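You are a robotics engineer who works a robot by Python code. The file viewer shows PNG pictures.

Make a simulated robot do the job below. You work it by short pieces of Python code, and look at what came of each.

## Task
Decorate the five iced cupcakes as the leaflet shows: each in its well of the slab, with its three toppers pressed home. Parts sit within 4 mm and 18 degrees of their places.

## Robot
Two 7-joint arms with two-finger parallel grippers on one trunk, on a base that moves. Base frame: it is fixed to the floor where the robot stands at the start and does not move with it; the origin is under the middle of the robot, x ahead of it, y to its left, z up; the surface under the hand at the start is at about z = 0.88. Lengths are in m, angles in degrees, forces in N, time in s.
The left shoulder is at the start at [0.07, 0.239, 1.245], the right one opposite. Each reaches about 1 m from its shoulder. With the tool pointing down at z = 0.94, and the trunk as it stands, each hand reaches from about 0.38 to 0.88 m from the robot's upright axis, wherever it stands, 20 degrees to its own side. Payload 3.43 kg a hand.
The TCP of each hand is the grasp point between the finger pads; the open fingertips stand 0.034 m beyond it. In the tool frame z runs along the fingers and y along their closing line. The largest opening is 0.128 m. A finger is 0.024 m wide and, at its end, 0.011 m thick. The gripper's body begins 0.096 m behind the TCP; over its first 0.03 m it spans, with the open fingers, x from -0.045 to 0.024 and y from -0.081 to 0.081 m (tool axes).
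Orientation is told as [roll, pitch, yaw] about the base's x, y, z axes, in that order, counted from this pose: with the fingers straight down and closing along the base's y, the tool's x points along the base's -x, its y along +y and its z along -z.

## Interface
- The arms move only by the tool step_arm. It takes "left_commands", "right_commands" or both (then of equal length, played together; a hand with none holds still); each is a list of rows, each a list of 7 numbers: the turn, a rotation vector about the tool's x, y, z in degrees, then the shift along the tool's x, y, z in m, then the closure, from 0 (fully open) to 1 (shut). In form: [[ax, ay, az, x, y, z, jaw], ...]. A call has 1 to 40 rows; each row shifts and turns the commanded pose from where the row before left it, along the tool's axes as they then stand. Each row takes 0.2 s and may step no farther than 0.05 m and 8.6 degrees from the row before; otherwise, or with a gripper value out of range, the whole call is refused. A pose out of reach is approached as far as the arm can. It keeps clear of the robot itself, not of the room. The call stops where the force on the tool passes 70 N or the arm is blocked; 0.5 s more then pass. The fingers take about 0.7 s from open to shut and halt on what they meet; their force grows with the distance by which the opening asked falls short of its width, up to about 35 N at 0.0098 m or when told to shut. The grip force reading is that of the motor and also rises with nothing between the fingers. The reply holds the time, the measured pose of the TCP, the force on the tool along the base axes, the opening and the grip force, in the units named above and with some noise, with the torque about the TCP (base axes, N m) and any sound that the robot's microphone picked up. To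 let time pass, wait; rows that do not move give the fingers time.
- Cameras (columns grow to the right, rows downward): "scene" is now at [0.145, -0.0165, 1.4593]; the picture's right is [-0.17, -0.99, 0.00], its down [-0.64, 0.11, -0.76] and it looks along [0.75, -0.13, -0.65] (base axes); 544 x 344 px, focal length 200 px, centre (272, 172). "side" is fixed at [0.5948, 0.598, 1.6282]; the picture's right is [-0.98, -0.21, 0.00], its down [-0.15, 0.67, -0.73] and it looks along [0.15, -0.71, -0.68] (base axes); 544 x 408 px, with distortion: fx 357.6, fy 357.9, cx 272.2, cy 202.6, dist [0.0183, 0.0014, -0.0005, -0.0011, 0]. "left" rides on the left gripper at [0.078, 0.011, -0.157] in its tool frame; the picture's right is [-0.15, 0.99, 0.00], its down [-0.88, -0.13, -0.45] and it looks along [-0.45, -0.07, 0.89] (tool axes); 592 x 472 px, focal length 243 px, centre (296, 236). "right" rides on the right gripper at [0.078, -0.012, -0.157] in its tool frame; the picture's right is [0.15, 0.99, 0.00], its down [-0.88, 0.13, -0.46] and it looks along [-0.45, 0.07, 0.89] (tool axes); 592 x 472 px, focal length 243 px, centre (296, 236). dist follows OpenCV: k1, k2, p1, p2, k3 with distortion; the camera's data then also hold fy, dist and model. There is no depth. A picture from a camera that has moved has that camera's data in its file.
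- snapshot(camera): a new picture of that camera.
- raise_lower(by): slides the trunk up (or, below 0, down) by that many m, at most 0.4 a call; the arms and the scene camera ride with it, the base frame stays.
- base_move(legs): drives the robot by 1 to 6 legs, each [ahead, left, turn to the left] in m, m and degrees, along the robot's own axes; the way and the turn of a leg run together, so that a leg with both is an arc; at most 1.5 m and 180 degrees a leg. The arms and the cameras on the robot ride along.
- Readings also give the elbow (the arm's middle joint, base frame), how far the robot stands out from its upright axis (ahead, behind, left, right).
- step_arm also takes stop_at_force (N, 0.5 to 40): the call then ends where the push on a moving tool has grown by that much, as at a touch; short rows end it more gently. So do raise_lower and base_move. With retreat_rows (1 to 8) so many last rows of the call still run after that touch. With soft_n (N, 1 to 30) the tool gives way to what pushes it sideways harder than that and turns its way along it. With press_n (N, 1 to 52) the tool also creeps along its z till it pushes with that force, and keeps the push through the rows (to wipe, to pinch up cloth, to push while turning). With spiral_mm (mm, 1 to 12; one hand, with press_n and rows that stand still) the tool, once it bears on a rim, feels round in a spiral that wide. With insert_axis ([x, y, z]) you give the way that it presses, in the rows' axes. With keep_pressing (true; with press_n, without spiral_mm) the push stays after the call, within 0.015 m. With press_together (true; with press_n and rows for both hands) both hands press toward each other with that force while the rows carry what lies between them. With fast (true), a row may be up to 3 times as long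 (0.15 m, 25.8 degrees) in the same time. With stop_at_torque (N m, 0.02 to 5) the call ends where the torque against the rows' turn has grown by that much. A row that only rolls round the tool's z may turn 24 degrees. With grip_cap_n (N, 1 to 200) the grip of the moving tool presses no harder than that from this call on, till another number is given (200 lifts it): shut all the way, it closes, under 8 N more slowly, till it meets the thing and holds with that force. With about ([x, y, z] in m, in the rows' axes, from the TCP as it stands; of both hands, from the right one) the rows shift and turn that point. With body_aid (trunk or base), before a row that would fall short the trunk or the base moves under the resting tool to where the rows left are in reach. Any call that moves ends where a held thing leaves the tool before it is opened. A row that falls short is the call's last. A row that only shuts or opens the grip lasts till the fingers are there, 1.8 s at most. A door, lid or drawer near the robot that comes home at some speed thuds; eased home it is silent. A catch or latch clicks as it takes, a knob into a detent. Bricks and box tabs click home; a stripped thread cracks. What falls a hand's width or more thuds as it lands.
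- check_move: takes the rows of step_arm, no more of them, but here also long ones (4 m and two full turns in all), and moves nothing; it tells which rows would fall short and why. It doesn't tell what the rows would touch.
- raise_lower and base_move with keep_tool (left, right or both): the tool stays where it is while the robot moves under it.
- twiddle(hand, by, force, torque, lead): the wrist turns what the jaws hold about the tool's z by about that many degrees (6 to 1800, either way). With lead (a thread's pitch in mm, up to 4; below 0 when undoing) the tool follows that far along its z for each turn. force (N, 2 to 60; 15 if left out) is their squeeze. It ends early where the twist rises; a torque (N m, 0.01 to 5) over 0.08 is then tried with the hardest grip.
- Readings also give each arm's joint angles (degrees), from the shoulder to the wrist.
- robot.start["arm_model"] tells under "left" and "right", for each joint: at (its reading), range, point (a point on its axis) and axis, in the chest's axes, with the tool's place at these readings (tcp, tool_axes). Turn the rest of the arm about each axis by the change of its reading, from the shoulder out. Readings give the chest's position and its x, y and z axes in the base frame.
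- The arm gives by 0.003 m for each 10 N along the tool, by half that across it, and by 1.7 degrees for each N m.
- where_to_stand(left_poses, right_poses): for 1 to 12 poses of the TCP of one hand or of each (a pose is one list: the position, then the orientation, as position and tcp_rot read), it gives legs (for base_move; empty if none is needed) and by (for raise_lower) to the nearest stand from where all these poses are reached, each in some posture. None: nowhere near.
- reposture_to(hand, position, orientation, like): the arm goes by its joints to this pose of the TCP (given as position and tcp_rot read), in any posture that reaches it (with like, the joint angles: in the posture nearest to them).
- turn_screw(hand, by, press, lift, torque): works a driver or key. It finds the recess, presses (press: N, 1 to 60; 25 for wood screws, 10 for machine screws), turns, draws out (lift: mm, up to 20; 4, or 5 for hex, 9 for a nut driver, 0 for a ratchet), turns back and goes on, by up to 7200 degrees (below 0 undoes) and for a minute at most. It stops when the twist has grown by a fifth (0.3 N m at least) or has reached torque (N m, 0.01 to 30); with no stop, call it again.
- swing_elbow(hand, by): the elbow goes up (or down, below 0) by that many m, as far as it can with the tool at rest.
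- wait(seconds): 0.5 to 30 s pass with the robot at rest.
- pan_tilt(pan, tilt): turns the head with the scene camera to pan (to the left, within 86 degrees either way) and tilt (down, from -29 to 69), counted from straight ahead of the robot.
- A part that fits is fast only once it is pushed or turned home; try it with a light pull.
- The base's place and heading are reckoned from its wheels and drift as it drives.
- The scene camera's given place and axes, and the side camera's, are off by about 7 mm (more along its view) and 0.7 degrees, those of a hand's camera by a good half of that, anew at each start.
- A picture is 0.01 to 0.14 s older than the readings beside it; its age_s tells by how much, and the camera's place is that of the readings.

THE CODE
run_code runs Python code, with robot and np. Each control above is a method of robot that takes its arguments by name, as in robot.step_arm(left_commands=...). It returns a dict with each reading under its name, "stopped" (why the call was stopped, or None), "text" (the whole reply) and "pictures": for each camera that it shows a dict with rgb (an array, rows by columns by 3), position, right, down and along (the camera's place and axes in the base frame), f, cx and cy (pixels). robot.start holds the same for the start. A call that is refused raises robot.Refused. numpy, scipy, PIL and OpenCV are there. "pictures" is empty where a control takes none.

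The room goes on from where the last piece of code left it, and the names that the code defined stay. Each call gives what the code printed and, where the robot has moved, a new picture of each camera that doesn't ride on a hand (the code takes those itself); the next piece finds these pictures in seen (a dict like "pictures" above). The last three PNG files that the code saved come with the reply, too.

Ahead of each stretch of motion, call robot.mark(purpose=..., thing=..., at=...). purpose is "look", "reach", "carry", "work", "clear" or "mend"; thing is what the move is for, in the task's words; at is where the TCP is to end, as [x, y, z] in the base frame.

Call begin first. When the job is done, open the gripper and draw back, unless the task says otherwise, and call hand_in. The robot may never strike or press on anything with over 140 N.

Request:
begin()

```text
The code runs in /workdir/runs/start0.
t: 0.0
left_position: [0.5081, 0.1204, 1.1478]
left_tcp_rot: [-0.1, -0.1, -0.1]
left_contact_force: [-0.3, 0.7, 0.0]
left_ft_torque: [-0.01, 0.01, -0.02]
left_finger_gap: 0.1281
left_grip_force: 0.1
left_joint angles: [100.8, 33.1, -80.6, 115.3, -75.2, 99.7, -95.8]
left_elbow: [0.4362, 0.4476, 1.3217]
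right_position: [0.4598, -0.3134, 1.2011]
right_tcp_rot: [0.0, 0.0, 0.0]
right_contact_force: [-0.4, 0.9, 0.8]
right_ft_torque: [-0.01, -0.03, -0.04]
right_finger_gap: 0.1281
right_grip_force: 0.0
right_joint angles: [-20.0, 136.7, 28.7, 121.7, -51.3, 69.3, -135.3]
right_elbow: [0.2079, -0.5218, 1.5398]
trunk travel left (down, up): [-0.725, 0.215]
robot x, y, heading: [-0.0024, -0.0026, 0.1]
stands out: [0.553, 0.299, 0.518, 0.609]
chest position: [0.0051, -0.001, 1.2443]
chest axes: [[1.0, 0.0, -0.0035], [0.0, 1.0, 0.0006], [0.0035, -0.0006, 1.0]]
head pan, tilt: [-9.9, 40.1]
at 0 s; pictures: scene, side
```

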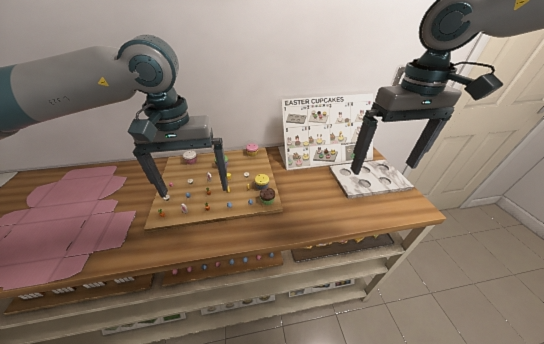

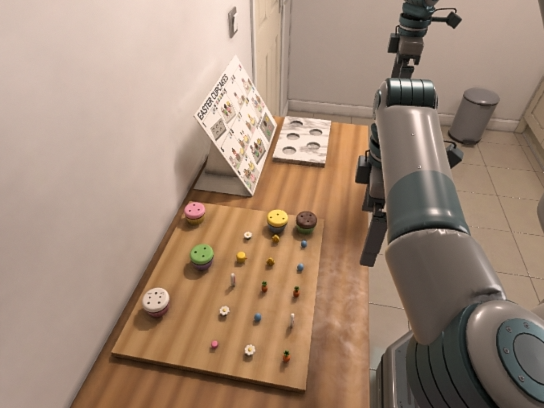

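```python
from PIL import Image
import cv2, json
print(robot.start.keys())
print(robot.start['arm_model'])
P={}
for c in ['left','right','scene','side']:
    r=robot.snapshot(camera=c)
    P[c]=r['pictures'][c]
    print({k:v for k,v in P[c].items() if k!='rgb'})
def save(p,name,s=2,box=None):
    im=p['rgb'] if isinstance(p,dict) else p
    if box: im=im[box[1]:box[3],box[0]:box[2]]
    Image.fromarray(cv2.resize(np.ascontiguousarray(im),None,fx=s,fy=s,interpolation=cv2.INTER_CUBIC)).save(name)
save(P['left'],'l.png');save(P['right'],'r.png');save(P['side'],'s.png',3,(90,30,380,408))
print(r['text'])
```

```text
dict_keys(['stopped', 'text', 't', 'left_position', 'left_tcp_rot', 'left_contact_force', 'left_ft_torque', 'left_finger_gap', 'left_grip_force', 'left_joint angles', 'left_elbow', 'right_position', 'right_tcp_rot', 'right_contact_force', 'right_ft_torque', 'right_finger_gap', 'right_grip_force', 'right_joint angles', 'right_elbow', 'trunk travel left (down, up)', 'robot x, y, heading', 'stands out', 'chest position', 'chest axes', 'head pan, tilt', 'pictures', 'arm_model'])
{'left': {'at': [100.84, 33.08, -80.62, 115.25, -75.22, 99.72, -95.79], 'range': [[-66.0, 170.0], [-23.0, 147.0], [-147.0, 147.0], [2.0, 144.0], [-164.0, 164.0], [-115.0, 115.0], [-172.0, 172.0]], 'point': [[0.0656, 0.164, 0.0005], [0.0656, 0.2401, 0.0005], [0.1713, 0.3103, 0.021], [0.4341, 0.4471, 0.0777], [0.476, 0.3461, 0.1044], [0.4986, 0.1216, 0.1433], [0.499, 0.1216, 0.0883]], 'axis': [[0.0, -1.0, 0.0006], [-0.1915, 0.0006, 0.9815], [-0.8224, -0.546, -0.1602], [0.2763, -0.1372, -0.9512], [-0.099, 0.9804, -0.1701], [0.9948, 0.1015, 0.0061], [-0.0062, 0.0007, 1.0]], 'slides': [False, False, False, False, False, False, False], 'tcp': [0.5001, 0.1215, -0.0927], 'tool_axes': [[-1.0, -0.0006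, -0.0062], [-0.0006, 1.0, -0.0007], [0.0062, -0.0007, -1.0]]}, 'right': {'at': [-20.02, 136.72, 28.74, 121.72, -51.29, 69.31, -135.28], 'range': [[-66.0, 170.0], [-23.0, 147.0], [-147.0, 147.0], [2.0, 144.0], [-164.0, 164.0], [-115.0, 115.0], [-172.0, 172.0]], 'point': [[0.0656, -0.1626, 0.0007], [0.0656, -0.2387, 0.0007], [0.0973, -0.3268, 0.0888], [0.2019, -0.5208, 0.2947], [0.2967, -0.463, 0.2763], [0.4493, -0.3124, 0.1963], [0.4497, -0.3124, 0.1413]], 'axis': [[0.0, -1.0, 0.0006], [-0.9408, 0.0002, 0.3391], [0.2469, -0.6852, 0.6853], [-0.2486, 0.6387, 0.7282], [0.667, 0.658, -0.3495], [-0.7036, 0.7106, -0.0047], [0.0062, -0.0005, -1.0]], 'slides': [False, False, False, False, False, False, False], 'tcp': [0.4508, -0.3125, -0.0397], 'tool_axes': [[-1.0, 0.0001, -0.0062], [0.0001, 1.0, -0.0005], [0.0062, -0.0005, -1.0]]}}
{'position': array([0.4314, 0.1302, 1.3048]), 'right': array([ 0.1467,  0.9892, -0.001 ]), 'down': array([ 0.8811, -0.1303,  0.4546]), 'along': array([ 0.4496, -0.0676, -0.8907]), 'f': 243.2, 'cx': 296.0, 'cy': 236.0, 'age_s': 0.045}
{'position': array([ 0.3827, -0.3256,  1.3581]), 'right': array([-1.465e-01,  9.892e-01,  5.000e-04]), 'down': array([0.8811, 0.1302, 0.4548]), 'along': array([ 0.4498,  0.0671, -0.8906]), 'f': 243.2, 'cx': 296.0, 'cy': 236.0, 'age_s': 0.044}
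{'position': array([ 0.145 , -0.0165,  1.4593]), 'right': array([-0.1717, -0.9851,  0.    ]), 'down': array([-0.6371,  0.111 , -0.7628]), 'along': array([ 0.7514, -0.131 , -0.6467]), 'f': 199.7, 'cx': 272.0, 'cy': 172.0, 'age_s': 0.034}
{'position': array([0.5948, 0.598 , 1.6282]), 'right': array([-0.9772, -0.2125,  0.    ]), 'down': array([-0.1454,  0.669 , -0.7289]), 'along': array([ 0.1549, -0.7123, -0.6846]), 'f': 357.6, 'cx': 272.2, 'cy': 202.6, 'fy': 357.9, 'dist': array([ 0.0183,  0.0014, -0.0005, -0.0011,  0.    ]), 'model': 'radial', 'age_s': 0.068}
taken
at 0 s; pictures: l.png, r.png, s.png
```

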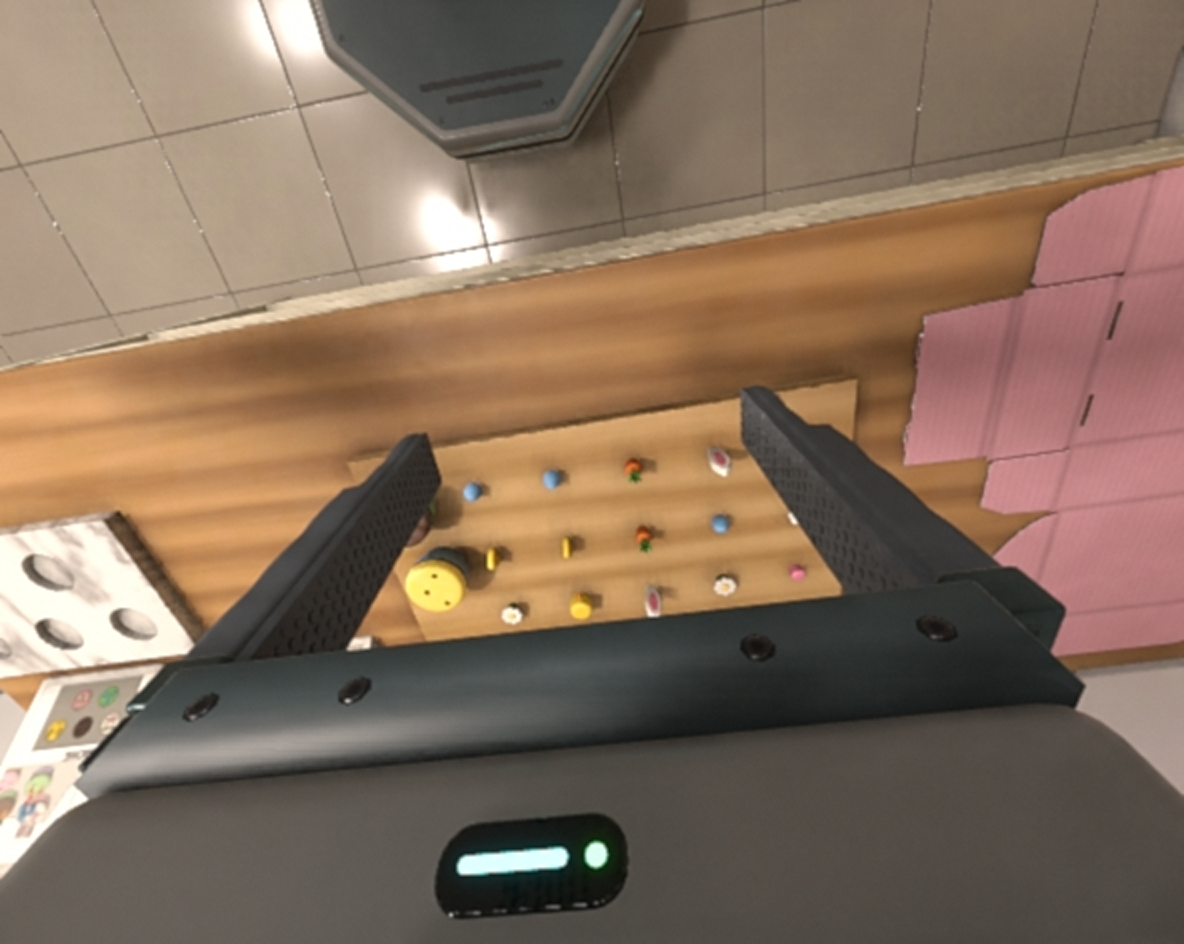

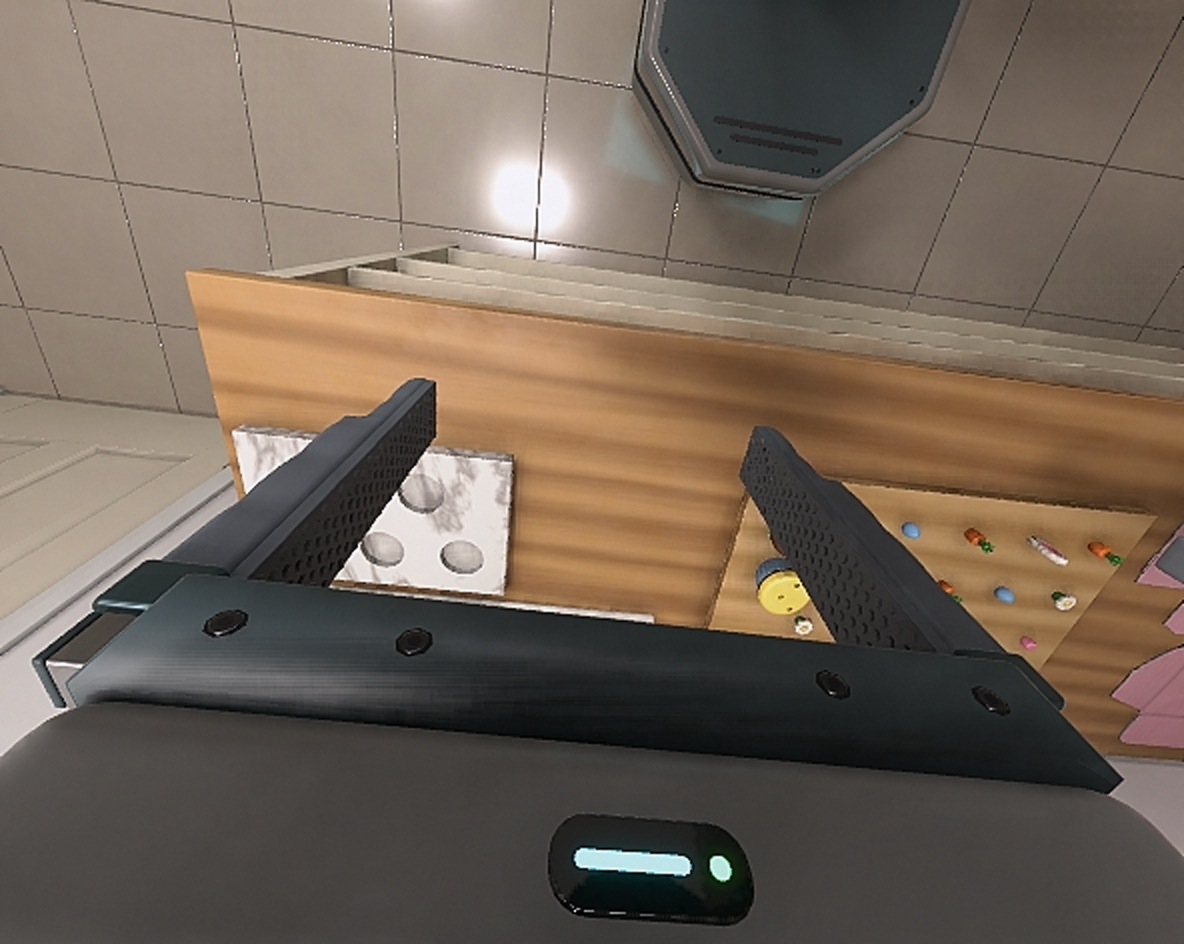

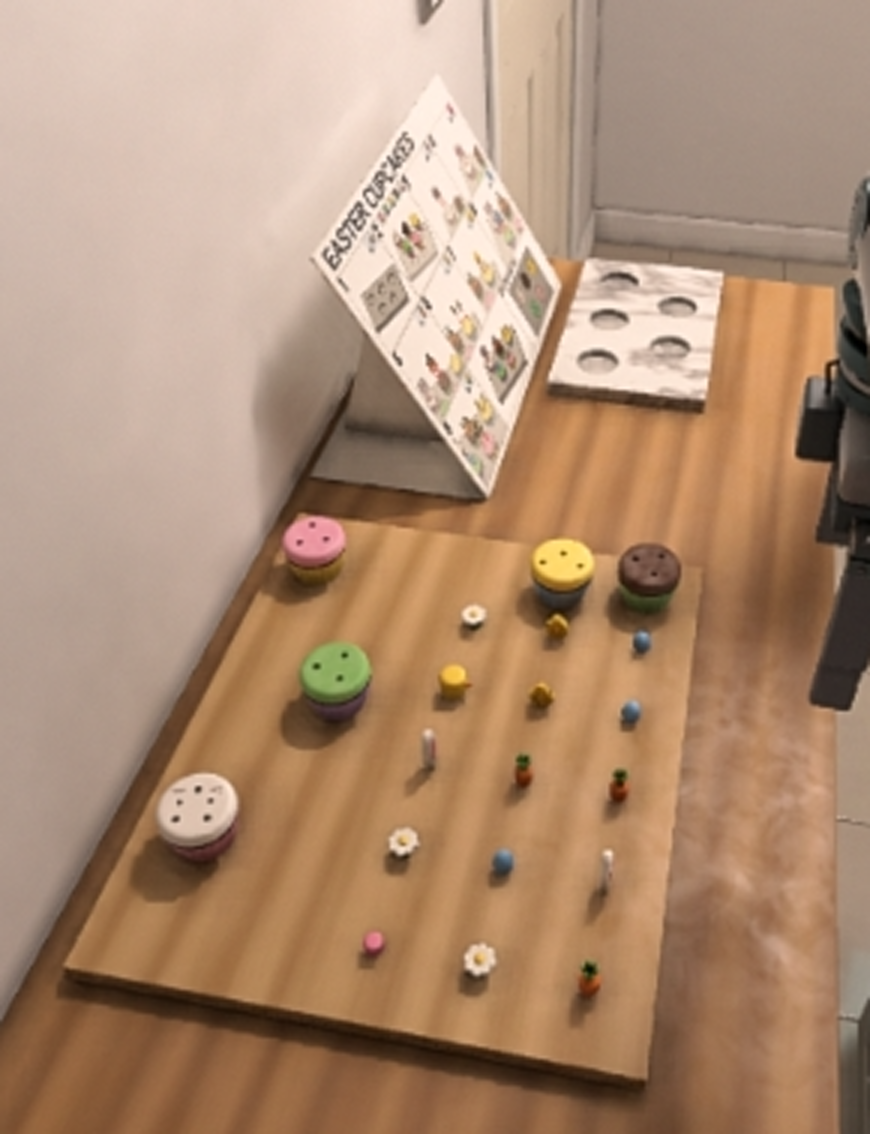

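```python
from scipy.spatial.transform import Rotation as Rot
def ray(p,u,v):
    if 'dist' in p:
        K=np.array([[p['f'],0,p['cx']],[0,p['fy'],p['cy']],[0,0,1]])
        x,y=cv2.undistortPoints(np.array([[[u,v]]],float),K,np.array(p['dist']))[0,0]
    else:
        x=(u-p['cx'])/p['f'];y=(v-p['cy'])/p['f']
    d=np.array(p['along'])+x*np.array(p['right'])+y*np.array(p['down'])
    return np.array(p['position']),d/np.linalg.norm(d)
def onz(p,u,v,z):
    o,d=ray(p,u,v); return o+d*(z-o[2])/d[2]
def proj(p,X):
    X=np.atleast_2d(np.array(X,float))-np.array(p['position'])
    z=X@p['along'];x=X@p['right']/z;y=X@p['down']/z
    if 'dist' in p:
        k1,k2,p1,p2,k3=p['dist'];r2=x*x+y*y;s=1+k1*r2+k2*r2*r2
        x,y=x*s+2*p1*x*y+p2*(r2+2*x*x),y*s+p1*(r2+2*y*y)+2*p2*x*y
    return np.stack([p['cx']+p['f']*x,p['cy']+p.get('fy',p['f'])*y],1)
def tri(obs):
    A=np.zeros((3,3));b=np.zeros(3);R=[]
    for p,u,v in obs:
        o,d=ray(p,u,v);M=np.eye(3)-np.outer(d,d);A+=M;b+=M@o;R.append((o,M))
    X=np.linalg.solve(A,b)
    return X,[round(float(np.linalg.norm(M@(X-o))),4) for o,M in R]
np.set_printoptions(precision=4,suppress=True,linewidth=160)
acc=np.mean([robot.snapshot(camera='scene')['pictures']['scene']['rgb'].astype(float) for i in range(6)],0).astype(np.uint8)
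save(acc,'a.png',8,(270,80,430,205))
save(acc,'b.png',7,(135,130,295,240))
acc2=np.mean([robot.snapshot(camera='side')['pictures']['side']['rgb'].astype(float) for i in range(6)],0).astype(np.uint8)
save(acc2,'c.png',7,(185,50,340,205))
```

```text
at 0 s; pictures: a.png, b.png, c.png
```

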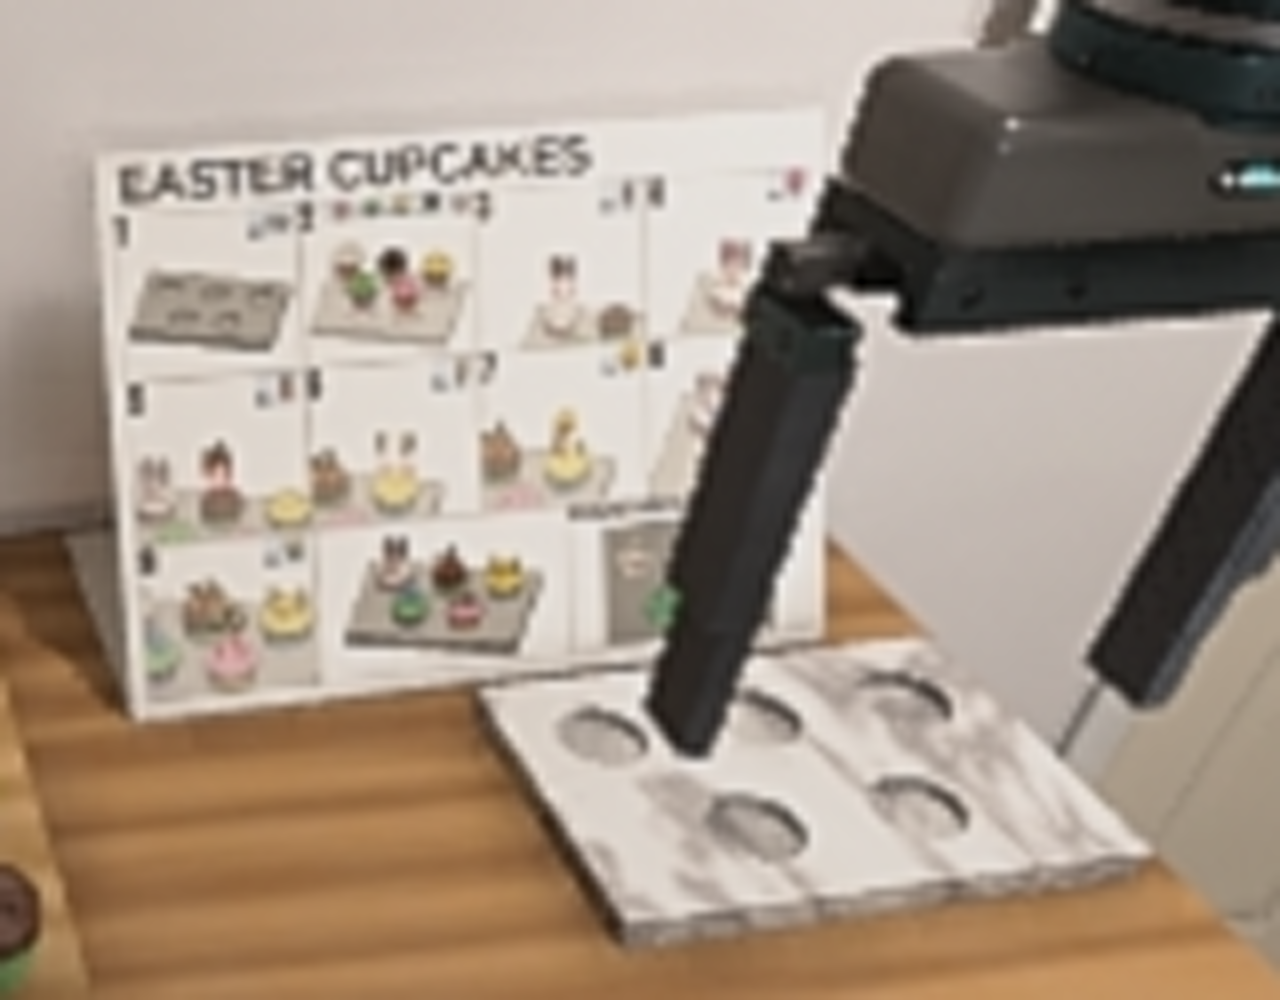

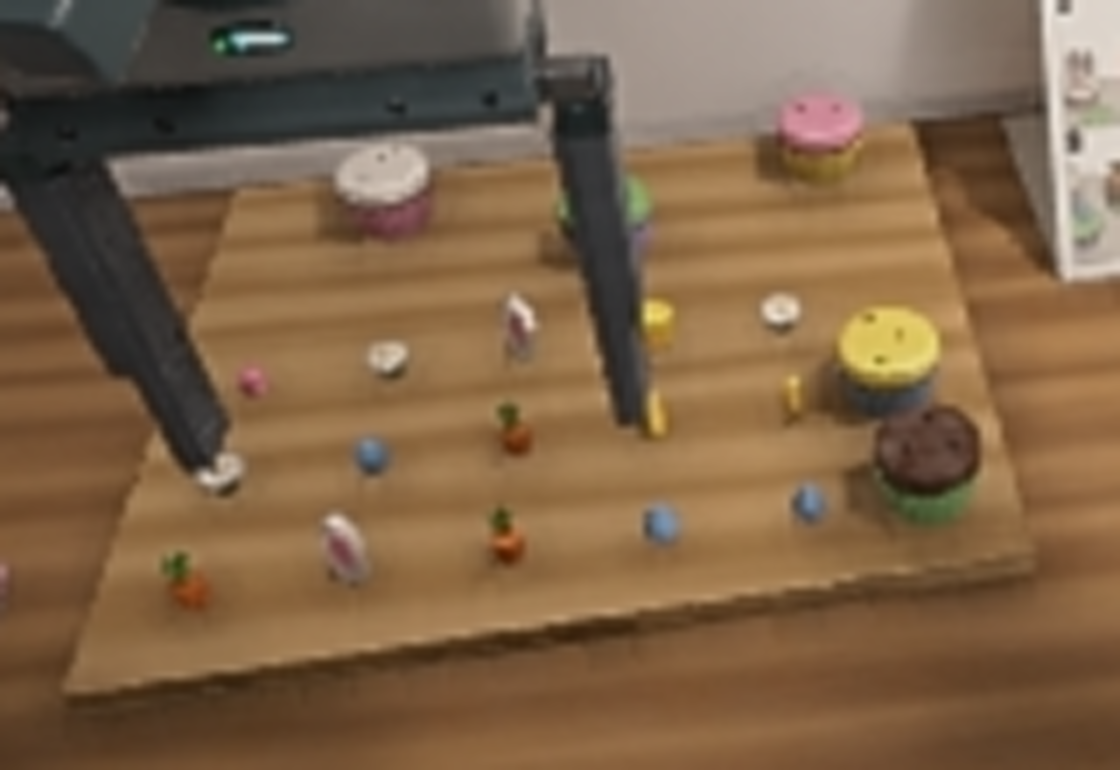

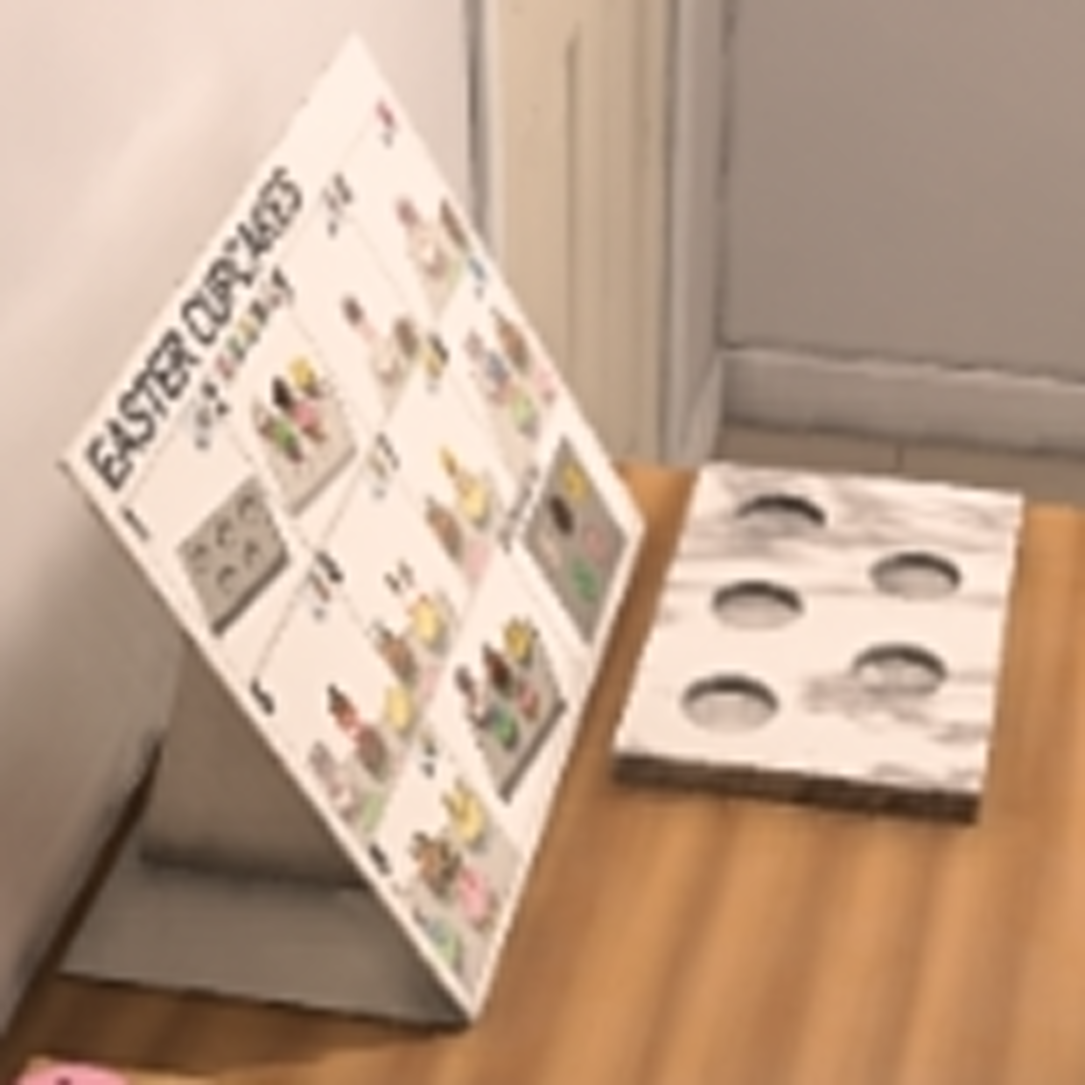

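```python
sc,sd=P['scene'],P['side']
def A(x,y): return (sc,270+x/8,80+y/8)
def B(x,y): return (sc,135+x/7,130+y/7)
def C(x,y): return (sd,185+x/7,50+y/7)
def S(x,y): return (sd,90+x/3,30+y/3)
def L(x,y): return (P['left'],x/2,y/2)
def R_(x,y): return (P['right'],x/2,y/2)
pts={'lfTL':[A(97,153),C(62,460)],'lfTR':[A(822,105),C(357,33)],'lfBL':[A(135,718),C(472,1020)],'lfBR':[A(826,640),C(643,522)],
'slabBL':[A(478,688),C(614,752),R_(505,593)],'slabFL':[A(625,920),C(980,790),R_(513,455),L(117,512)],'slabFR':[A(1150,850),C(1022,492),R_(233,428)],'slabBR':[A(925,640),C(703,463)],
'wBL':[A(602,735),C(730,703),R_(461,557),L(133,623)],'wBM':[C(758,603),R_(382,549),L(58,634)],'wFL':[A(758,826),C(899,670),R_(421,493),L(48,572)],'wFR':[A(918,806),C(916,575)],'wBR':[A(905,697),C(780,515)],
'white':[B(383,175),S(197,803)],'pink':[B(821,117),S(314,537)],'yellow':[B(888,342),S(562,563),L(436,585)],'brown':[B(927,443),S(649,565)],
'bFL':[B(65,692),S(646,1080),L(857,379),R_(1158,515)],'bFR':[B(1033,553),S(702,568),L(349,461)],'bBL':[B(240,190),S(65,968)],'bBR':[B(912,125),S(300,515)],
'egg1':[B(808,502),S(641,641),L(472,491)],'egg2':[B(661,523),S(631,711),L(552,479),R_(910,530)],'egg3':[B(371,455),S(503,861),L(720,523),R_(1004,595)],
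'nose':[B(251,381),S(373,942),L(797,572),R_(1028,643)],'fl1':[B(781,310),S(473,615),L(512,614),R_(803,626)],'fl2':[B(387,355),S(403,842),L(725,585)],'fl3':[B(222,468),S(479,959),R_(1065,602)],
'head':[B(655,315),S(453,680),L(581,606)],'ear1':[B(519,323),S(429,748),L(653,600)],'ear2':[B(343,546),S(607,870),L(719,461),R_(1047,550)],
'wing1':[B(793,396),S(556,626),L(492,558)],'wing2':[B(655,413),S(541,695),L(567,547)],'car1':[B(506,545),S(619,791),L(633,467),R_(975,538)],'car2':[B(515,438),S(524,776),L(644,537)],'car3':[B(188,590),S(589,985),R_(1100,550)]}
W={}
for k,o in pts.items():
    W[k],e=tri(o);print(k,W[k],e)
```

```text
lfTL [ 0.987  -0.2065  1.1381] [0.0033, 0.0033]
lfTR [ 0.9959 -0.6399  1.137 ] [0.0016, 0.0016]
lfBL [ 0.8333 -0.2066  0.8711] [0.0007, 0.0007]
lfBR [ 0.847  -0.6534  0.8613] [0.0021, 0.0021]
slabBL [ 0.7987 -0.3824  0.8976] [0.0123, 0.0076, 0.0112]
slabFL [ 0.6174 -0.3853  0.8934] [0.0104, 0.0122, 0.0114, 0.0072]
slabFR [ 0.6271 -0.6793  0.888 ] [0.0094, 0.0093, 0.0108]
slabBR [ 0.8203 -0.6982  0.8765] [0.0032, 0.0032]
wBL [ 0.7507 -0.4362  0.8967] [0.0108, 0.0076, 0.01, 0.0012]
wBM [ 0.7519 -0.5192  0.902 ] [0.0071, 0.0056, 0.0044]
wFL [ 0.6704 -0.4823  0.897 ] [0.0113, 0.0084, 0.0106, 0.0015]
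wFR [ 0.6827 -0.6022  0.8786] [0.0025, 0.0025]
wBR [ 0.7665 -0.6479  0.8798] [0.0017, 0.0017]
white [0.941  0.2256 0.9296] [0.0013, 0.0013]
pink [ 0.9618 -0.0614  0.9279] [0.0021, 0.0021]
yellow [ 0.7273 -0.075   0.9258] [0.0032, 0.0013, 0.0043]
brown [ 0.6481 -0.0878  0.9279] [0.0012, 0.0012]
bFL [0.5823 0.3339 0.8994] [0.0073, 0.005, 0.0023, 0.0078]
bFR [ 0.6001 -0.1345  0.8846] [0.0006, 0.0032, 0.0037]
bBL [0.9955 0.3402 0.8889] [0.0052, 0.0052]
bBR [ 1.011  -0.1313  0.8819] [0.0017, 0.0017]
egg1 [ 0.6431 -0.0212  0.8975] [0.0014, 0.0026, 0.0039]
egg2 [0.6344 0.0605 0.9081] [0.0075, 0.0062, 0.0021, 0.0076]
egg3 [0.7058 0.2127 0.9088] [0.0073, 0.0052, 0.0023, 0.0072]
nose [0.7789 0.2894 0.9062] [0.0077, 0.0054, 0.0023, 0.0081]
fl1 [ 0.7873 -0.0108  0.9107] [0.0093, 0.0069, 0.0014, 0.0094]
fl2 [0.7876 0.2132 0.9059] [0.0053, 0.0004, 0.0057]
fl3 [0.7045 0.2865 0.9124] [0.007, 0.0048, 0.0085]
head [0.794  0.0594 0.9062] [0.0061, 0.001, 0.0057]
ear1 [0.79   0.1363 0.9155] [0.0057, 0.0008, 0.0065]
ear2 [0.6305 0.2107 0.9225] [0.0063, 0.0044, 0.0017, 0.0068]
wing1 [ 0.7203 -0.0197  0.9013] [0.0016, 0.002, 0.0035]
wing2 [0.7168 0.0585 0.9033] [0.003, 0.0013, 0.0043]
car1 [0.6327 0.1366 0.9085] [0.0066, 0.0052, 0.0014, 0.0068]
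car2 [0.7143 0.1361 0.9014] [0.0038, 0.0009, 0.0042]
car3 [0.6291 0.2864 0.908 ] [0.0055, 0.0043, 0.007]
at 0 s; pictures: none, as the robot has not moved
```

```python
print('base',tri([L(455,155),R_(690,185)]),tri([L(570,145),R_(805,198)]),tri([L(325,50),R_(635,85)]),tri([L(640,25),R_(930,110)]))
for o in [R_(187,271),R_(700,338),R_(1180,402),L(0,372),L(600,258),L(1180,165)]: print('edge',onz(*o,0.875))
print('edge side',onz(sd,368,126,.875),onz(sd,369,400,.875))
print('wall side',onz(sd,72,405,.875),onz(sd,192,190,.875))
print('floor line', onz(*R_(455,247),0.0),onz(*R_(900,295),0.0), onz(*L(1180,140),0))
print('green',onz(*S(335,668),0.93))
poses=[[0.94,0.225,0.945,0,0,0],[0.96,-0.06,0.945,0,0,0],[0.63,0.286,0.935,0,0,0],[0.76,-0.64,0.945,0,0,0],[0.67,-0.6,0.945,0,0,0],[0.64,-0.02,0.935,0,0,0]]
r=robot.where_to_stand(right_poses=poses);print(r['text'])
save(sc,'a.png',2)
```

```text
base (array([ 0.2736, -0.1261,  0.1432]), [0.0047, 0.0047]) (array([0.2811, 0.1079, 0.1904]), [0.0111, 0.0111]) (array([ 0.1312, -0.2764,  0.262 ]), [0.0204, 0.0204]) (array([0.1357, 0.2493, 0.2765]), [0.0232, 0.0232])
edge [ 0.4757 -0.6884  0.875 ]
edge [ 0.4657 -0.2063  0.875 ]
edge [0.4565 0.3035 0.875 ]
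edge [ 0.4707 -0.4141  0.875 ]
edge [0.4568 0.1326 0.875 ]
edge [0.4572 0.5715 0.875 ]
edge side [ 0.4873 -0.7008  0.875 ] [0.4641 0.3184 0.875 ]
wall side [1.0179 0.4455 0.875 ] [ 1.0277 -0.1886  0.875 ]
floor line [ 0.4857 -0.6608  0.    ] [0.4295 0.5055 0.    ] [0.4591 1.4512 0.    ]
green [0.8851 0.0858 0.93  ]
legs: [[0.15, -0.15, 0.0], [0.0, 0.0, 60.0]]
by: 0.0
at 0 s; pictures: scene, side, a.png
```

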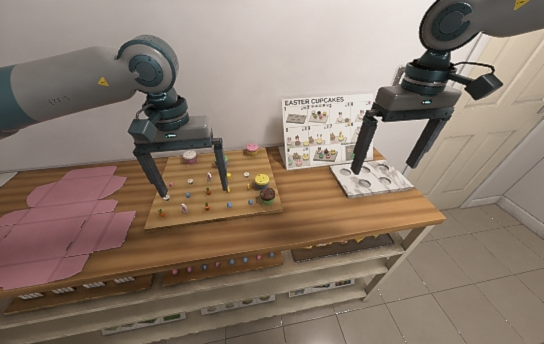

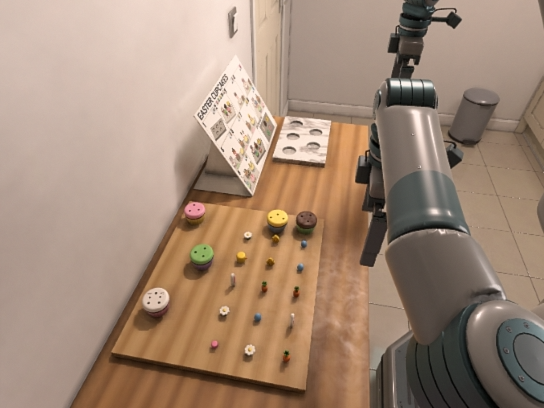

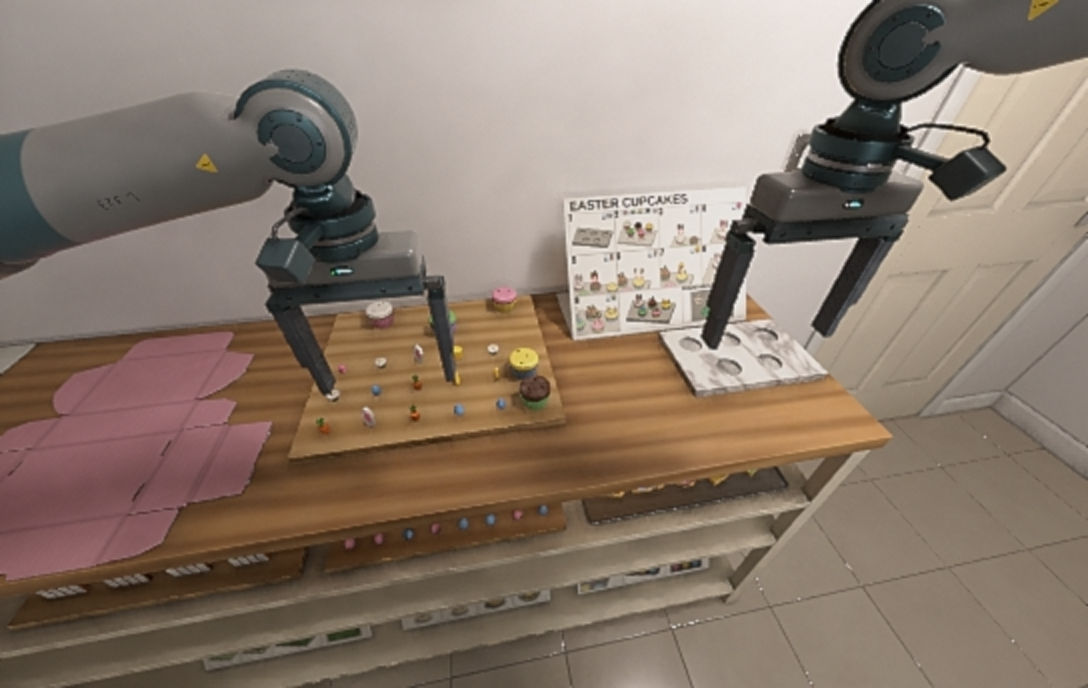

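```python
from scipy.optimize import least_squares
AM=robot.start['arm_model']
R0=np.diag([-1.,1,-1])
def rotm(rpy): return Rot.from_euler('xyz',rpy,degrees=True).as_matrix()@R0
def rpy_of(R): return Rot.from_matrix(R@R0.T).as_euler('xyz',degrees=True)
def fk(h,q):
    m=AM[h];R=np.eye(3);t=np.zeros(3);pts=[]
    for i in range(7):
        p=np.array(m['point'][i]);a=np.array(m['axis'][i]);a=a/np.linalg.norm(a)
        pts.append(R@p+t)
        Ri=Rot.from_rotvec(a*np.radians(q[i]-m['at'][i])).as_matrix()
        t=R@(p-Ri@p)+t;R=R@Ri
    return R@np.array(m['tcp'])+t,R@np.array(m['tool_axes']).T,pts
def ik(h,pos,R,stand,q0,z0=1.2443,w=0.0002):
    Rb=Rot.from_euler('z',stand[2],degrees=True).as_matrix()
    c=np.array([stand[0],stand[1],z0])+Rb@np.array([0.0075,0.0016,0])
    pl=Rb.T@(np.array(pos)-c);Rl=Rb.T@R
    rg=np.array(AM[h]['range'])
    def f(q):
        p,Rq,_=fk(h,q)
        return np.r_[(p-pl)*10,Rot.from_matrix(Rq@Rl.T).as_rotvec()*3,(q-q0)*w]
    s=least_squares(f,np.clip(q0,rg[:,0]+3.1,rg[:,1]-3.1),bounds=(rg[:,0]+3,rg[:,1]-3))
    return s.x,np.linalg.norm(s.fun[:6]),Rb@fk(h,s.x)[2][3]+c
q0=np.array(AM['right']['at'])
for stand in [(0.13,0,35),(0.13,-0.05,45),(0.13,0.03,25)]:
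    print(stand)
    for nm,p in [('white',[0.94,0.225,0.945]),('pink',[0.96,-0.06,0.945]),('car3',[0.63,0.286,0.935]),('egg1',[0.64,-0.02,0.935]),('wBR',[0.76,-0.64,0.97]),('wBL',[0.755,-0.44,0.97]),('wFL',[0.67,-0.48,0.97])]:
        q,e,el=ik('right',p,rotm([0,0,0]),stand,q0);print(nm,q.round(),round(e,3),el.round(2))
```

```text
(0.13, 0, 35)
white [ -63.  144.   37.   86.  -63.   47. -112.] 1.184 [ 0.73 -0.16  1.39]
pink [ -62.  135.   23.   76.  -53.   54. -138.] 0.0 [ 0.73 -0.23  1.36]
car3 [-63. 144.  49. 120. -83.  46. -70.] 1.365 [ 0.73 -0.15  1.39]
egg1 [ -56.  128.   30.  137. -100.   53.  -67.] 0.0 [ 0.72 -0.28  1.38]
wBR [  78.  117.  -94.   86.  -90.   75. -169.] 0.557 [ 0.42 -0.57  1.28]
wBL [   5.  124.  -60.  106.  -54.   37. -169.] 0.0 [ 0.54 -0.46  1.46]
wFL [  22.  128.  -78.  114.  -62.   35. -169.] 0.0 [ 0.46 -0.49  1.47]
(0.13, -0.05, 45)
white [ -63.  144.   30.   79.  -55.   49. -114.] 0.749 [ 0.75 -0.1   1.38]
pink [ -54.  125.   16.   82.  -58.   53. -132.] 0.0 [ 0.75 -0.25  1.37]
car3 [-63. 144.  46. 116. -81.  48. -66.] 0.993 [ 0.75 -0.1   1.39]
egg1 [ -53.  121.   27.  140. -102.   57.  -61.] 0.0 [ 0.75 -0.28  1.36]
wBR [  82.  130.  -97.   90.  -90.   76. -169.] 0.458 [ 0.42 -0.59  1.28]
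wBL [  14.  129.  -77.  111.  -52.   31. -168.] 0.0 [ 0.56 -0.45  1.48]
wFL [  26.  135.  -92.  119.  -61.   29. -169.] 0.0 [ 0.49 -0.49  1.49]
(0.13, 0.03, 25)
white [ -63.  144.   44.   93.  -69.   45. -111.] 1.801 [ 0.69 -0.23  1.39]
pink [ -63.  144.   24.   77.  -50.   50. -141.] 0.296 [ 0.7  -0.23  1.38]
car3 [-63. 144.  52. 124. -84.  44. -75.] 1.859 [ 0.69 -0.22  1.39]
egg1 [-59. 139.  32. 133. -96.  49. -73.] 0.0 [ 0.68 -0.27  1.4 ]
wBR [  70.  104.  -84.   83.  -90.   76. -169.] 0.588 [ 0.41 -0.57  1.27]
wBL [  -7.  118.  -36.  101.  -62.   47. -164.] 0.0 [ 0.5  -0.48  1.43]
wFL [   6.  124.  -57.  110.  -61.   38. -169.] 0.0 [ 0.45 -0.49  1.46]
at 0 s; pictures: none, as the robot has not moved
```

```python
def rv(a,t):
    K=np.array([[0,-a[2],a[1]],[a[2],0,-a[0]],[-a[1],a[0],0]]);return np.eye(3)+np.sin(t)*K+(1-np.cos(t))*K@K
_M={h:(np.array(AM[h]['point']),np.array(AM[h]['axis'])/np.linalg.norm(AM[h]['axis'],axis=1)[:,None],np.array(AM[h]['at'])) for h in AM}
def fkj(h,q):
    PP,AA,at=_M[h];R=np.eye(3);t=np.zeros(3);pts=[];ax=[]
    for i in range(7):
        pts.append(R@PP[i]+t);ax.append(R@AA[i])
        Ri=rv(AA[i],np.radians(q[i]-at[i]));t=R@(PP[i]-Ri@PP[i])+t;R=R@Ri
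    p=R@np.array(AM[h]['tcp'])+t;pts=np.array(pts);ax=np.array(ax)
    J=np.vstack([np.cross(ax,p-pts).T,ax.T])
    return p,R@np.array(AM[h]['tool_axes']).T,pts,J
def ik2(h,pos,R,stand,q0,z0=1.2443,it=60):
    Rb=rv([0,0,1],np.radians(stand[2]));c=np.array([stand[0],stand[1],z0])+Rb@np.array([0.0075,0.0016,0])
    pl=Rb.T@(np.array(pos)-c);Rl=Rb.T@R;rg=np.array(AM[h]['range']);q=np.array(q0,float);mid=rg.mean(1);hw=(rg[:,1]-rg[:,0])/2
    for k in range(it):
        p,Rq,pts,J=fkj(h,q);e=np.r_[pl-p,Rot.from_matrix(Rl@Rq.T).as_rotvec()]
        Jp=J.T@np.linalg.inv(J@J.T+1e-4*np.eye(6))
        g=-((q-mid)/hw)**7*0.5*(k<it-10)
        dq=Jp@e+(np.eye(7)-Jp@J)@g
        dq*=min(1,0.3/np.abs(dq).max()) if np.abs(dq).max()>0 else 1
        q=np.clip(q+np.degrees(dq),rg[:,0],rg[:,1])
    return q,np.linalg.norm(e),Rb@pts[3]+c,np.min(np.minimum(q-rg[:,0],rg[:,1]-q))
PL=[('white',[0.94,0.225,0.945]),('pink',[0.96,-0.06,0.945]),('car3',[0.63,0.286,0.935]),('egg1',[0.64,-0.02,0.935]),('wBR',[0.76,-0.64,0.97]),('wBL',[0.755,-0.44,0.97]),('wFL',[0.67,-0.48,0.97])]
for stand in [(0.13,0,35),(0.13,-0.1,50)]:
  for qs in [[100,33,80,115,75,99,95],[100,33,-80,115,-75,99,-95],[100,33,-80,115,105,-99,85],[60,60,-60,100,-70,80,-90]]:
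    print(stand,qs)
    for nm,p in PL:
        q,e,el,m=ik2('right',p,rotm([0,0,0]),stand,qs);print('  ',nm,q.round(),round(e,3),el.round(2),round(m))
```

```text
(0.13, 0, 35) [100, 33, 80, 115, 75, 99, 95]
   white [ 87. -18.  95.  49.  88.  83. 172.] 0.205 [0.61 0.17 1.22] 0
   pink [ 90.  -6. 102.  76.  87.  79. 145.] 0.0 [0.67 0.1  1.24] 17
   car3 [126. -23. 147. 113.  75.  41. 172.] 0.531 [0.52 0.17 1.46] 0
   egg1 [120. -23. 145. 138. 101.  42. 110.] 0.002 [0.54 0.18 1.42] 0
   wBR [107.  53. 100.  74.  73.  71.  92.] 0.0 [ 0.72 -0.32  1.31] 44
   wBL [102.  26. 102. 106.  84.  71.  85.] 0.0 [ 0.75 -0.12  1.31] 38
   wFL [107.  33. 101. 114.  84.  66.  70.] 0.0 [ 0.74 -0.18  1.34] 30
(0.13, 0, 35) [100, 33, -80, 115, -75, 99, -95]
   white [  87.   25.  -96.   49.  -87.   83. -121.] 0.0 [ 0.74 -0.05  1.22] 32
   pink [  86.   60.  -94.   76.  -90.   82. -128.] 0.0 [ 0.73 -0.3   1.23] 33
   car3 [  89.   23. -101.  102.  -93.   79.  -66.] 0.0 [ 0.74 -0.03  1.24] 36
   egg1 [  81.   66.  -95.  138. -102.   84.  -73.] 0.0 [ 0.71 -0.35  1.21] 6
   wBR [  88.  115.  -96.   74.  -87.   83. -172.] 0.256 [ 0.43 -0.57  1.25] 0
   wBL [  64.  114.  -83.  106.  -85.   71. -153.] 0.0 [ 0.46 -0.56  1.31] 19
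   wFL [  68.  125.  -90.  114.  -86.   69. -157.] 0.0 [ 0.37 -0.57  1.33] 15
(0.13, 0, 35) [100, 33, -80, 115, 105, -99, 85]
   white [ 85.  25. -92.  49.  89. -85.  59.] 0.0 [ 0.74 -0.05  1.21] 30
   pink [ 84.  60. -91.  76.  89. -83.  52.] 0.0 [ 0.73 -0.3   1.22] 32
   car3 [ 88.  23. -99. 102.  86. -81. 114.] 0.0 [ 0.74 -0.03  1.23] 34
   egg1 [ 80.  66. -94. 138.  78. -84. 107.] 0.0 [ 0.71 -0.35  1.21] 6
   wBR [ 71. 115. -92.  74. 103. -74.  -8.] 0.0 [ 0.44 -0.56  1.29] 32
   wBL [ 61. 114. -81. 106.  96. -70.  27.] 0.0 [ 0.46 -0.55  1.32] 33
   wFL [ 63. 125. -89. 114.  96. -65.  23.] 0.0 [ 0.37 -0.57  1.34] 22
(0.13, 0, 35) [60, 60, -60, 100, -70, 80, -90]
   white [  87.   25.  -96.   49.  -87.   83. -121.] 0.0 [ 0.74 -0.05  1.22] 32
   pink [  86.   60.  -93.   76.  -90.   83. -128.] 0.0 [ 0.73 -0.3   1.23] 32
   car3 [  89.   23. -101.  102.  -93.   79.  -66.] 0.0 [ 0.74 -0.03  1.23] 36
   egg1 [  81.   66.  -94.  138. -102.   84.  -73.] 0.0 [ 0.71 -0.35  1.21] 6
   wBR [  88.  115.  -96.   74.  -87.   83. -172.] 0.256 [ 0.43 -0.57  1.25] 0
   wBL [  61.  114.  -81.  106.  -84.   70. -153.] 0.0 [ 0.46 -0.55  1.32] 19
   wFL [  67.  125.  -90.  114.  -85.   68. -157.] 0.0 [ 0.37 -0.57  1.33] 15
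(0.13, -0.1, 50) [100, 33, 80, 115, 75, 99, 95]
   white [ 87.  -8.  95.  51.  89.  84. 172.] 0.269 [0.61 0.15 1.22] 0
   pink [ 91.   2. 102.  83.  88.  79. 145.] 0.0 [0.67 0.1  1.25] 25
   car3 [118. -23. 147. 101.  70.  47. 172.] 0.142 [0.48 0.18 1.41] 0
   egg1 [117. -21. 139. 139. 102.  46. 118.] 0.0 [0.5  0.18 1.41] 2
   wBR [117.  61.  90.  88.  75.  67.  84.] 0.0 [ 0.76 -0.32  1.33] 48
   wBL [109.  36. 100. 116.  85.  65.  81.] 0.0 [ 0.77 -0.13  1.35] 28
   wFL [115.  43.  95. 124.  87.  62.  64.] 0.0 [ 0.77 -0.2   1.36] 20
(0.13, -0.1, 50) [100, 33, -80, 115, -75, 99, -95]
   white [  87.   36.  -95.   50.  -88.   83. -116.] 0.0 [ 0.77 -0.06  1.22] 32
   pink [  82.   73.  -90.   83.  -91.   83. -120.] 0.0 [ 0.77 -0.33  1.22] 32
   car3 [  89.   31. -100.   97.  -92.   80.  -63.] 0.0 [ 0.75 -0.02  1.23] 35
   egg1 [  78.   72.  -92.  139. -102.   84.  -63.] 0.0 [ 0.77 -0.33  1.21] 5
   wBR [  85.  135.  -97.   88.  -86.   80. -172.] 0.101 [ 0.43 -0.62  1.26] 0
   wBL [  65.  129.  -91.  116.  -85.   65. -144.] 0.0 [ 0.49 -0.59  1.35] 18
   wFL [  56.  140.  -97.  124.  -83.   52. -150.] 0.0 [ 0.42 -0.59  1.41] 7
(0.13, -0.1, 50) [100, 33, -80, 115, 105, -99, 85]
   white [ 85.  36. -91.  50.  89. -84.  64.] 0.0 [ 0.77 -0.06  1.21] 31
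   pink [ 80.  73. -87.  83.  88. -83.  60.] 0.0 [ 0.77 -0.33  1.22] 32
   car3 [ 87.  31. -97.  97.  87. -82. 117.] 0.0 [ 0.75 -0.03  1.22] 33
   egg1 [ 77.  72. -90. 139.  78. -85. 117.] 0.0 [ 0.76 -0.33  1.21] 5
   wBR [  72.  134. -100.   88.  104.  -68.    0.] 0.0 [ 0.44 -0.61  1.32] 13
   wBL [ 63. 129. -91. 116.  96. -63.  36.] 0.0 [ 0.49 -0.59  1.35] 18
   wFL [ 48. 139. -97. 124. 100. -45.  29.] 0.0 [ 0.44 -0.57  1.44] 8
(0.13, -0.1, 50) [60, 60, -60, 100, -70, 80, -90]
   white [  86.   36.  -95.   50.  -88.   83. -116.] 0.0 [ 0.77 -0.06  1.22] 32
   pink [  81.   73.  -88.   83.  -92.   83. -120.] 0.0 [ 0.77 -0.33  1.22] 32
   car3 [  88.   31. -100.   97.  -92.   80.  -63.] 0.0 [ 0.75 -0.02  1.23] 35
   egg1 [  76.   72.  -90.  139. -102.   85.  -63.] 0.0 [ 0.76 -0.33  1.21] 5
   wBR [  85.  135.  -97.   88.  -86.   80. -172.] 0.101 [ 0.43 -0.62  1.26] 0
   wBL [  63.  129.  -91.  116.  -84.   63. -144.] 0.0 [ 0.49 -0.59  1.35] 18
   wFL [  54.  140.  -97.  124.  -83.   50. -150.] 0.0 [ 0.43 -0.58  1.42] 7
at 0 s; pictures: none, as the robot has not moved
```

```python
from scipy.interpolate import PchipInterpolator
from scipy.spatial.transform import Slerp
ST={'r':robot.snapshot(camera='right')}
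print(ST['r'].keys())
ST['r']=robot.start
JAW={'right':0.0,'left':0.0}
def pose(h='right'):
    r=ST['r'];return np.array(r[h+'_position']),rotm(r[h+'_tcp_rot'])
def jaw_of(gap): return float(np.clip(1-gap/0.128,0,1))
def plan(h,wps,step=0.045,ang=8.0,nmin=1,start=None,n=None,ease=True):
    """wps: list of (pos,R or None,jaw or None); a smooth path through them"""
    p0,Rc=start if start else pose(h)
    ps=[p0];Rs=[Rc];js=[JAW[h]]
    for p,R,j in wps:
        ps.append(np.array(p,float));Rs.append(Rs[-1] if R is None else (R if np.ndim(R)==2 else rotm(R)));js.append(js[-1] if j is None else j)
    c=[0]
    for i in range(1,len(ps)):
        c.append(c[-1]+max(np.linalg.norm(ps[i]-ps[i-1])/step,np.degrees(Rot.from_matrix(Rs[i]@Rs[i-1].T).magnitude())/ang,1e-3))
    c=np.array(c);f=PchipInterpolator(c,np.array(ps));sl=Slerp(c,Rot.from_matrix(Rs))
    N=n or max(nmin,int(np.ceil(c[-1])))
    while True:
        w=np.ones(N)
        if ease and N>=4: w[0]=0.6;w[-1]=0.45;w[-2]=0.8
        s=np.clip(np.cumsum(w)/w.sum()*c[-1],0,c[-1]);rows=[];p=p0;R=Rc;ok=True
        for si in s:
            pn=f(si);Rn=sl(si).as_matrix();d=R.T@(pn-p);a=Rot.from_matrix(R.T@Rn).as_rotvec(degrees=True)
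            if np.linalg.norm(d)>min(0.0495,step*1.1) or np.linalg.norm(a)>8.5: ok=False;break
            rows.append([*map(float,a),*map(float,d),float(np.interp(si,c,js))]);p=pn;R=Rn
        if ok: return rows
        N+=1
def show(r,h='right'):
    print('t',r['t'],'stop',r['stopped'],'p',r[h+'_position'],'rot',r[h+'_tcp_rot'],'F',r[h+'_contact_force'],'gap',r[h+'_finger_gap'],'gf',r[h+'_grip_force'],'q',r[h+'_joint angles'])
def run(rows,h='right',**kw):
    r=robot.step_arm(**{h+'_commands':rows},**kw);ST['r']=r;JAW[h]=rows[-1][6];show(r,h);return r
def go(wps,h='right',step=0.045,nmin=1,**kw): return run(plan(h,wps,step=step,nmin=nmin),h,**kw)
SH=[]
def shot(n=4,cam='right'):
    rs=[robot.snapshot(camera=cam)['pictures'][cam] for i in range(n)]
    p=dict(rs[-1]);p['rgb']=np.mean([x['rgb'].astype(float) for x in rs],0).round().astype(np.uint8)
    for k in ['position','right','down','along']: p[k]=np.mean([x[k] for x in rs],0)
    p['tcp'],p['R']=pose('right');p['cam']=cam;p['id']=len(SH);SH.append(p);return p
CAM=np.array([0.078,-0.012,-0.157])
def tcp_for_cam(c,rpy): return np.array(c)-rotm(rpy)@CAM
nrm=np.array([-0.866,0,0.5]);up=np.array([0.5,0,0.866]);lc=np.array([0.915,-0.425,1.003])
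look1=tcp_for_cam(lc+0.30*nrm+0.02*up,[0,-60,0]);print(look1)
rows=plan('right',[(look1,[0,-60,0],None)]);print(len(rows))
print(robot.check_move(right_commands=rows)['text'])
print(ik2('right',look1,rotm([0,-60,0]),(0,0,0),q0))
```

```text
dict_keys(['stopped', 'text', 'taken', 'pictures'])
[ 0.8402 -0.413   1.1594]
10
every row is in reach
(array([ -55.3138,  134.2007,   36.8707,   90.0498, -134.6865,   24.9301,  -96.7053]), np.float64(1.2520412212662715e-15), array([ 0.3445, -0.5305,  1.4026]), np.float64(10.686223453547811))
at 0 s; pictures: scene, side
```

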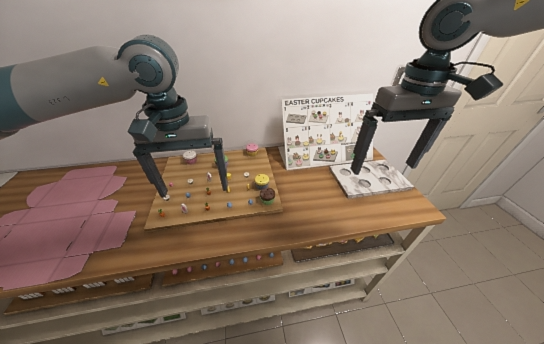

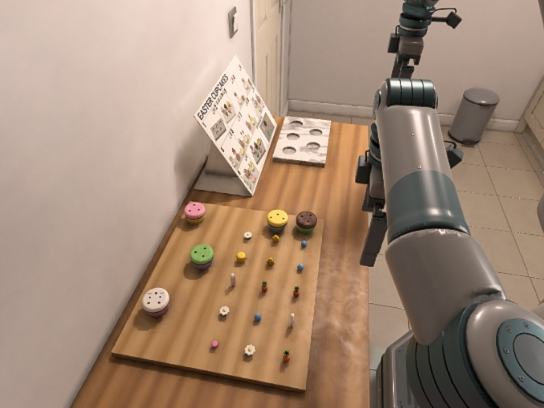

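```python
robot.mark(purpose='look',thing='leaflet',at=list(look1))
run(rows)
p=shot(8)
def rect(p,o,ex,ey,w,h,res):
    xs=np.arange(0,w,res);ys=np.arange(0,h,res);X,Y=np.meshgrid(xs,ys)
    uv=proj(p,np.array(o)+X.reshape(-1,1)*np.array(ex)+Y.reshape(-1,1)*np.array(ey))-0.5
    return cv2.remap(p['rgb'],uv[:,0].reshape(X.shape).astype(np.float32),uv[:,1].reshape(X.shape).astype(np.float32),cv2.INTER_CUBIC)
save(p['rgb'][::-1,::-1],'a.png',2)
save(rect(p,lc+0.17*up+[0,0.245,0],[0,-1,0],-up,0.49,0.3,0.0003),'b.png',1)
```

```text
t 3.4 stop None p [0.8384, -0.4134, 1.1605] rot [0.3, -59.8, -0.6] F [0.5, 0.2, -0.2] gap 0.1281 gf 0.0 q [-55.3, 133.1, 39.0, 91.1, -133.6, 26.8, -98.8]
at 3 s; pictures: scene, side, a.png, b.png
```

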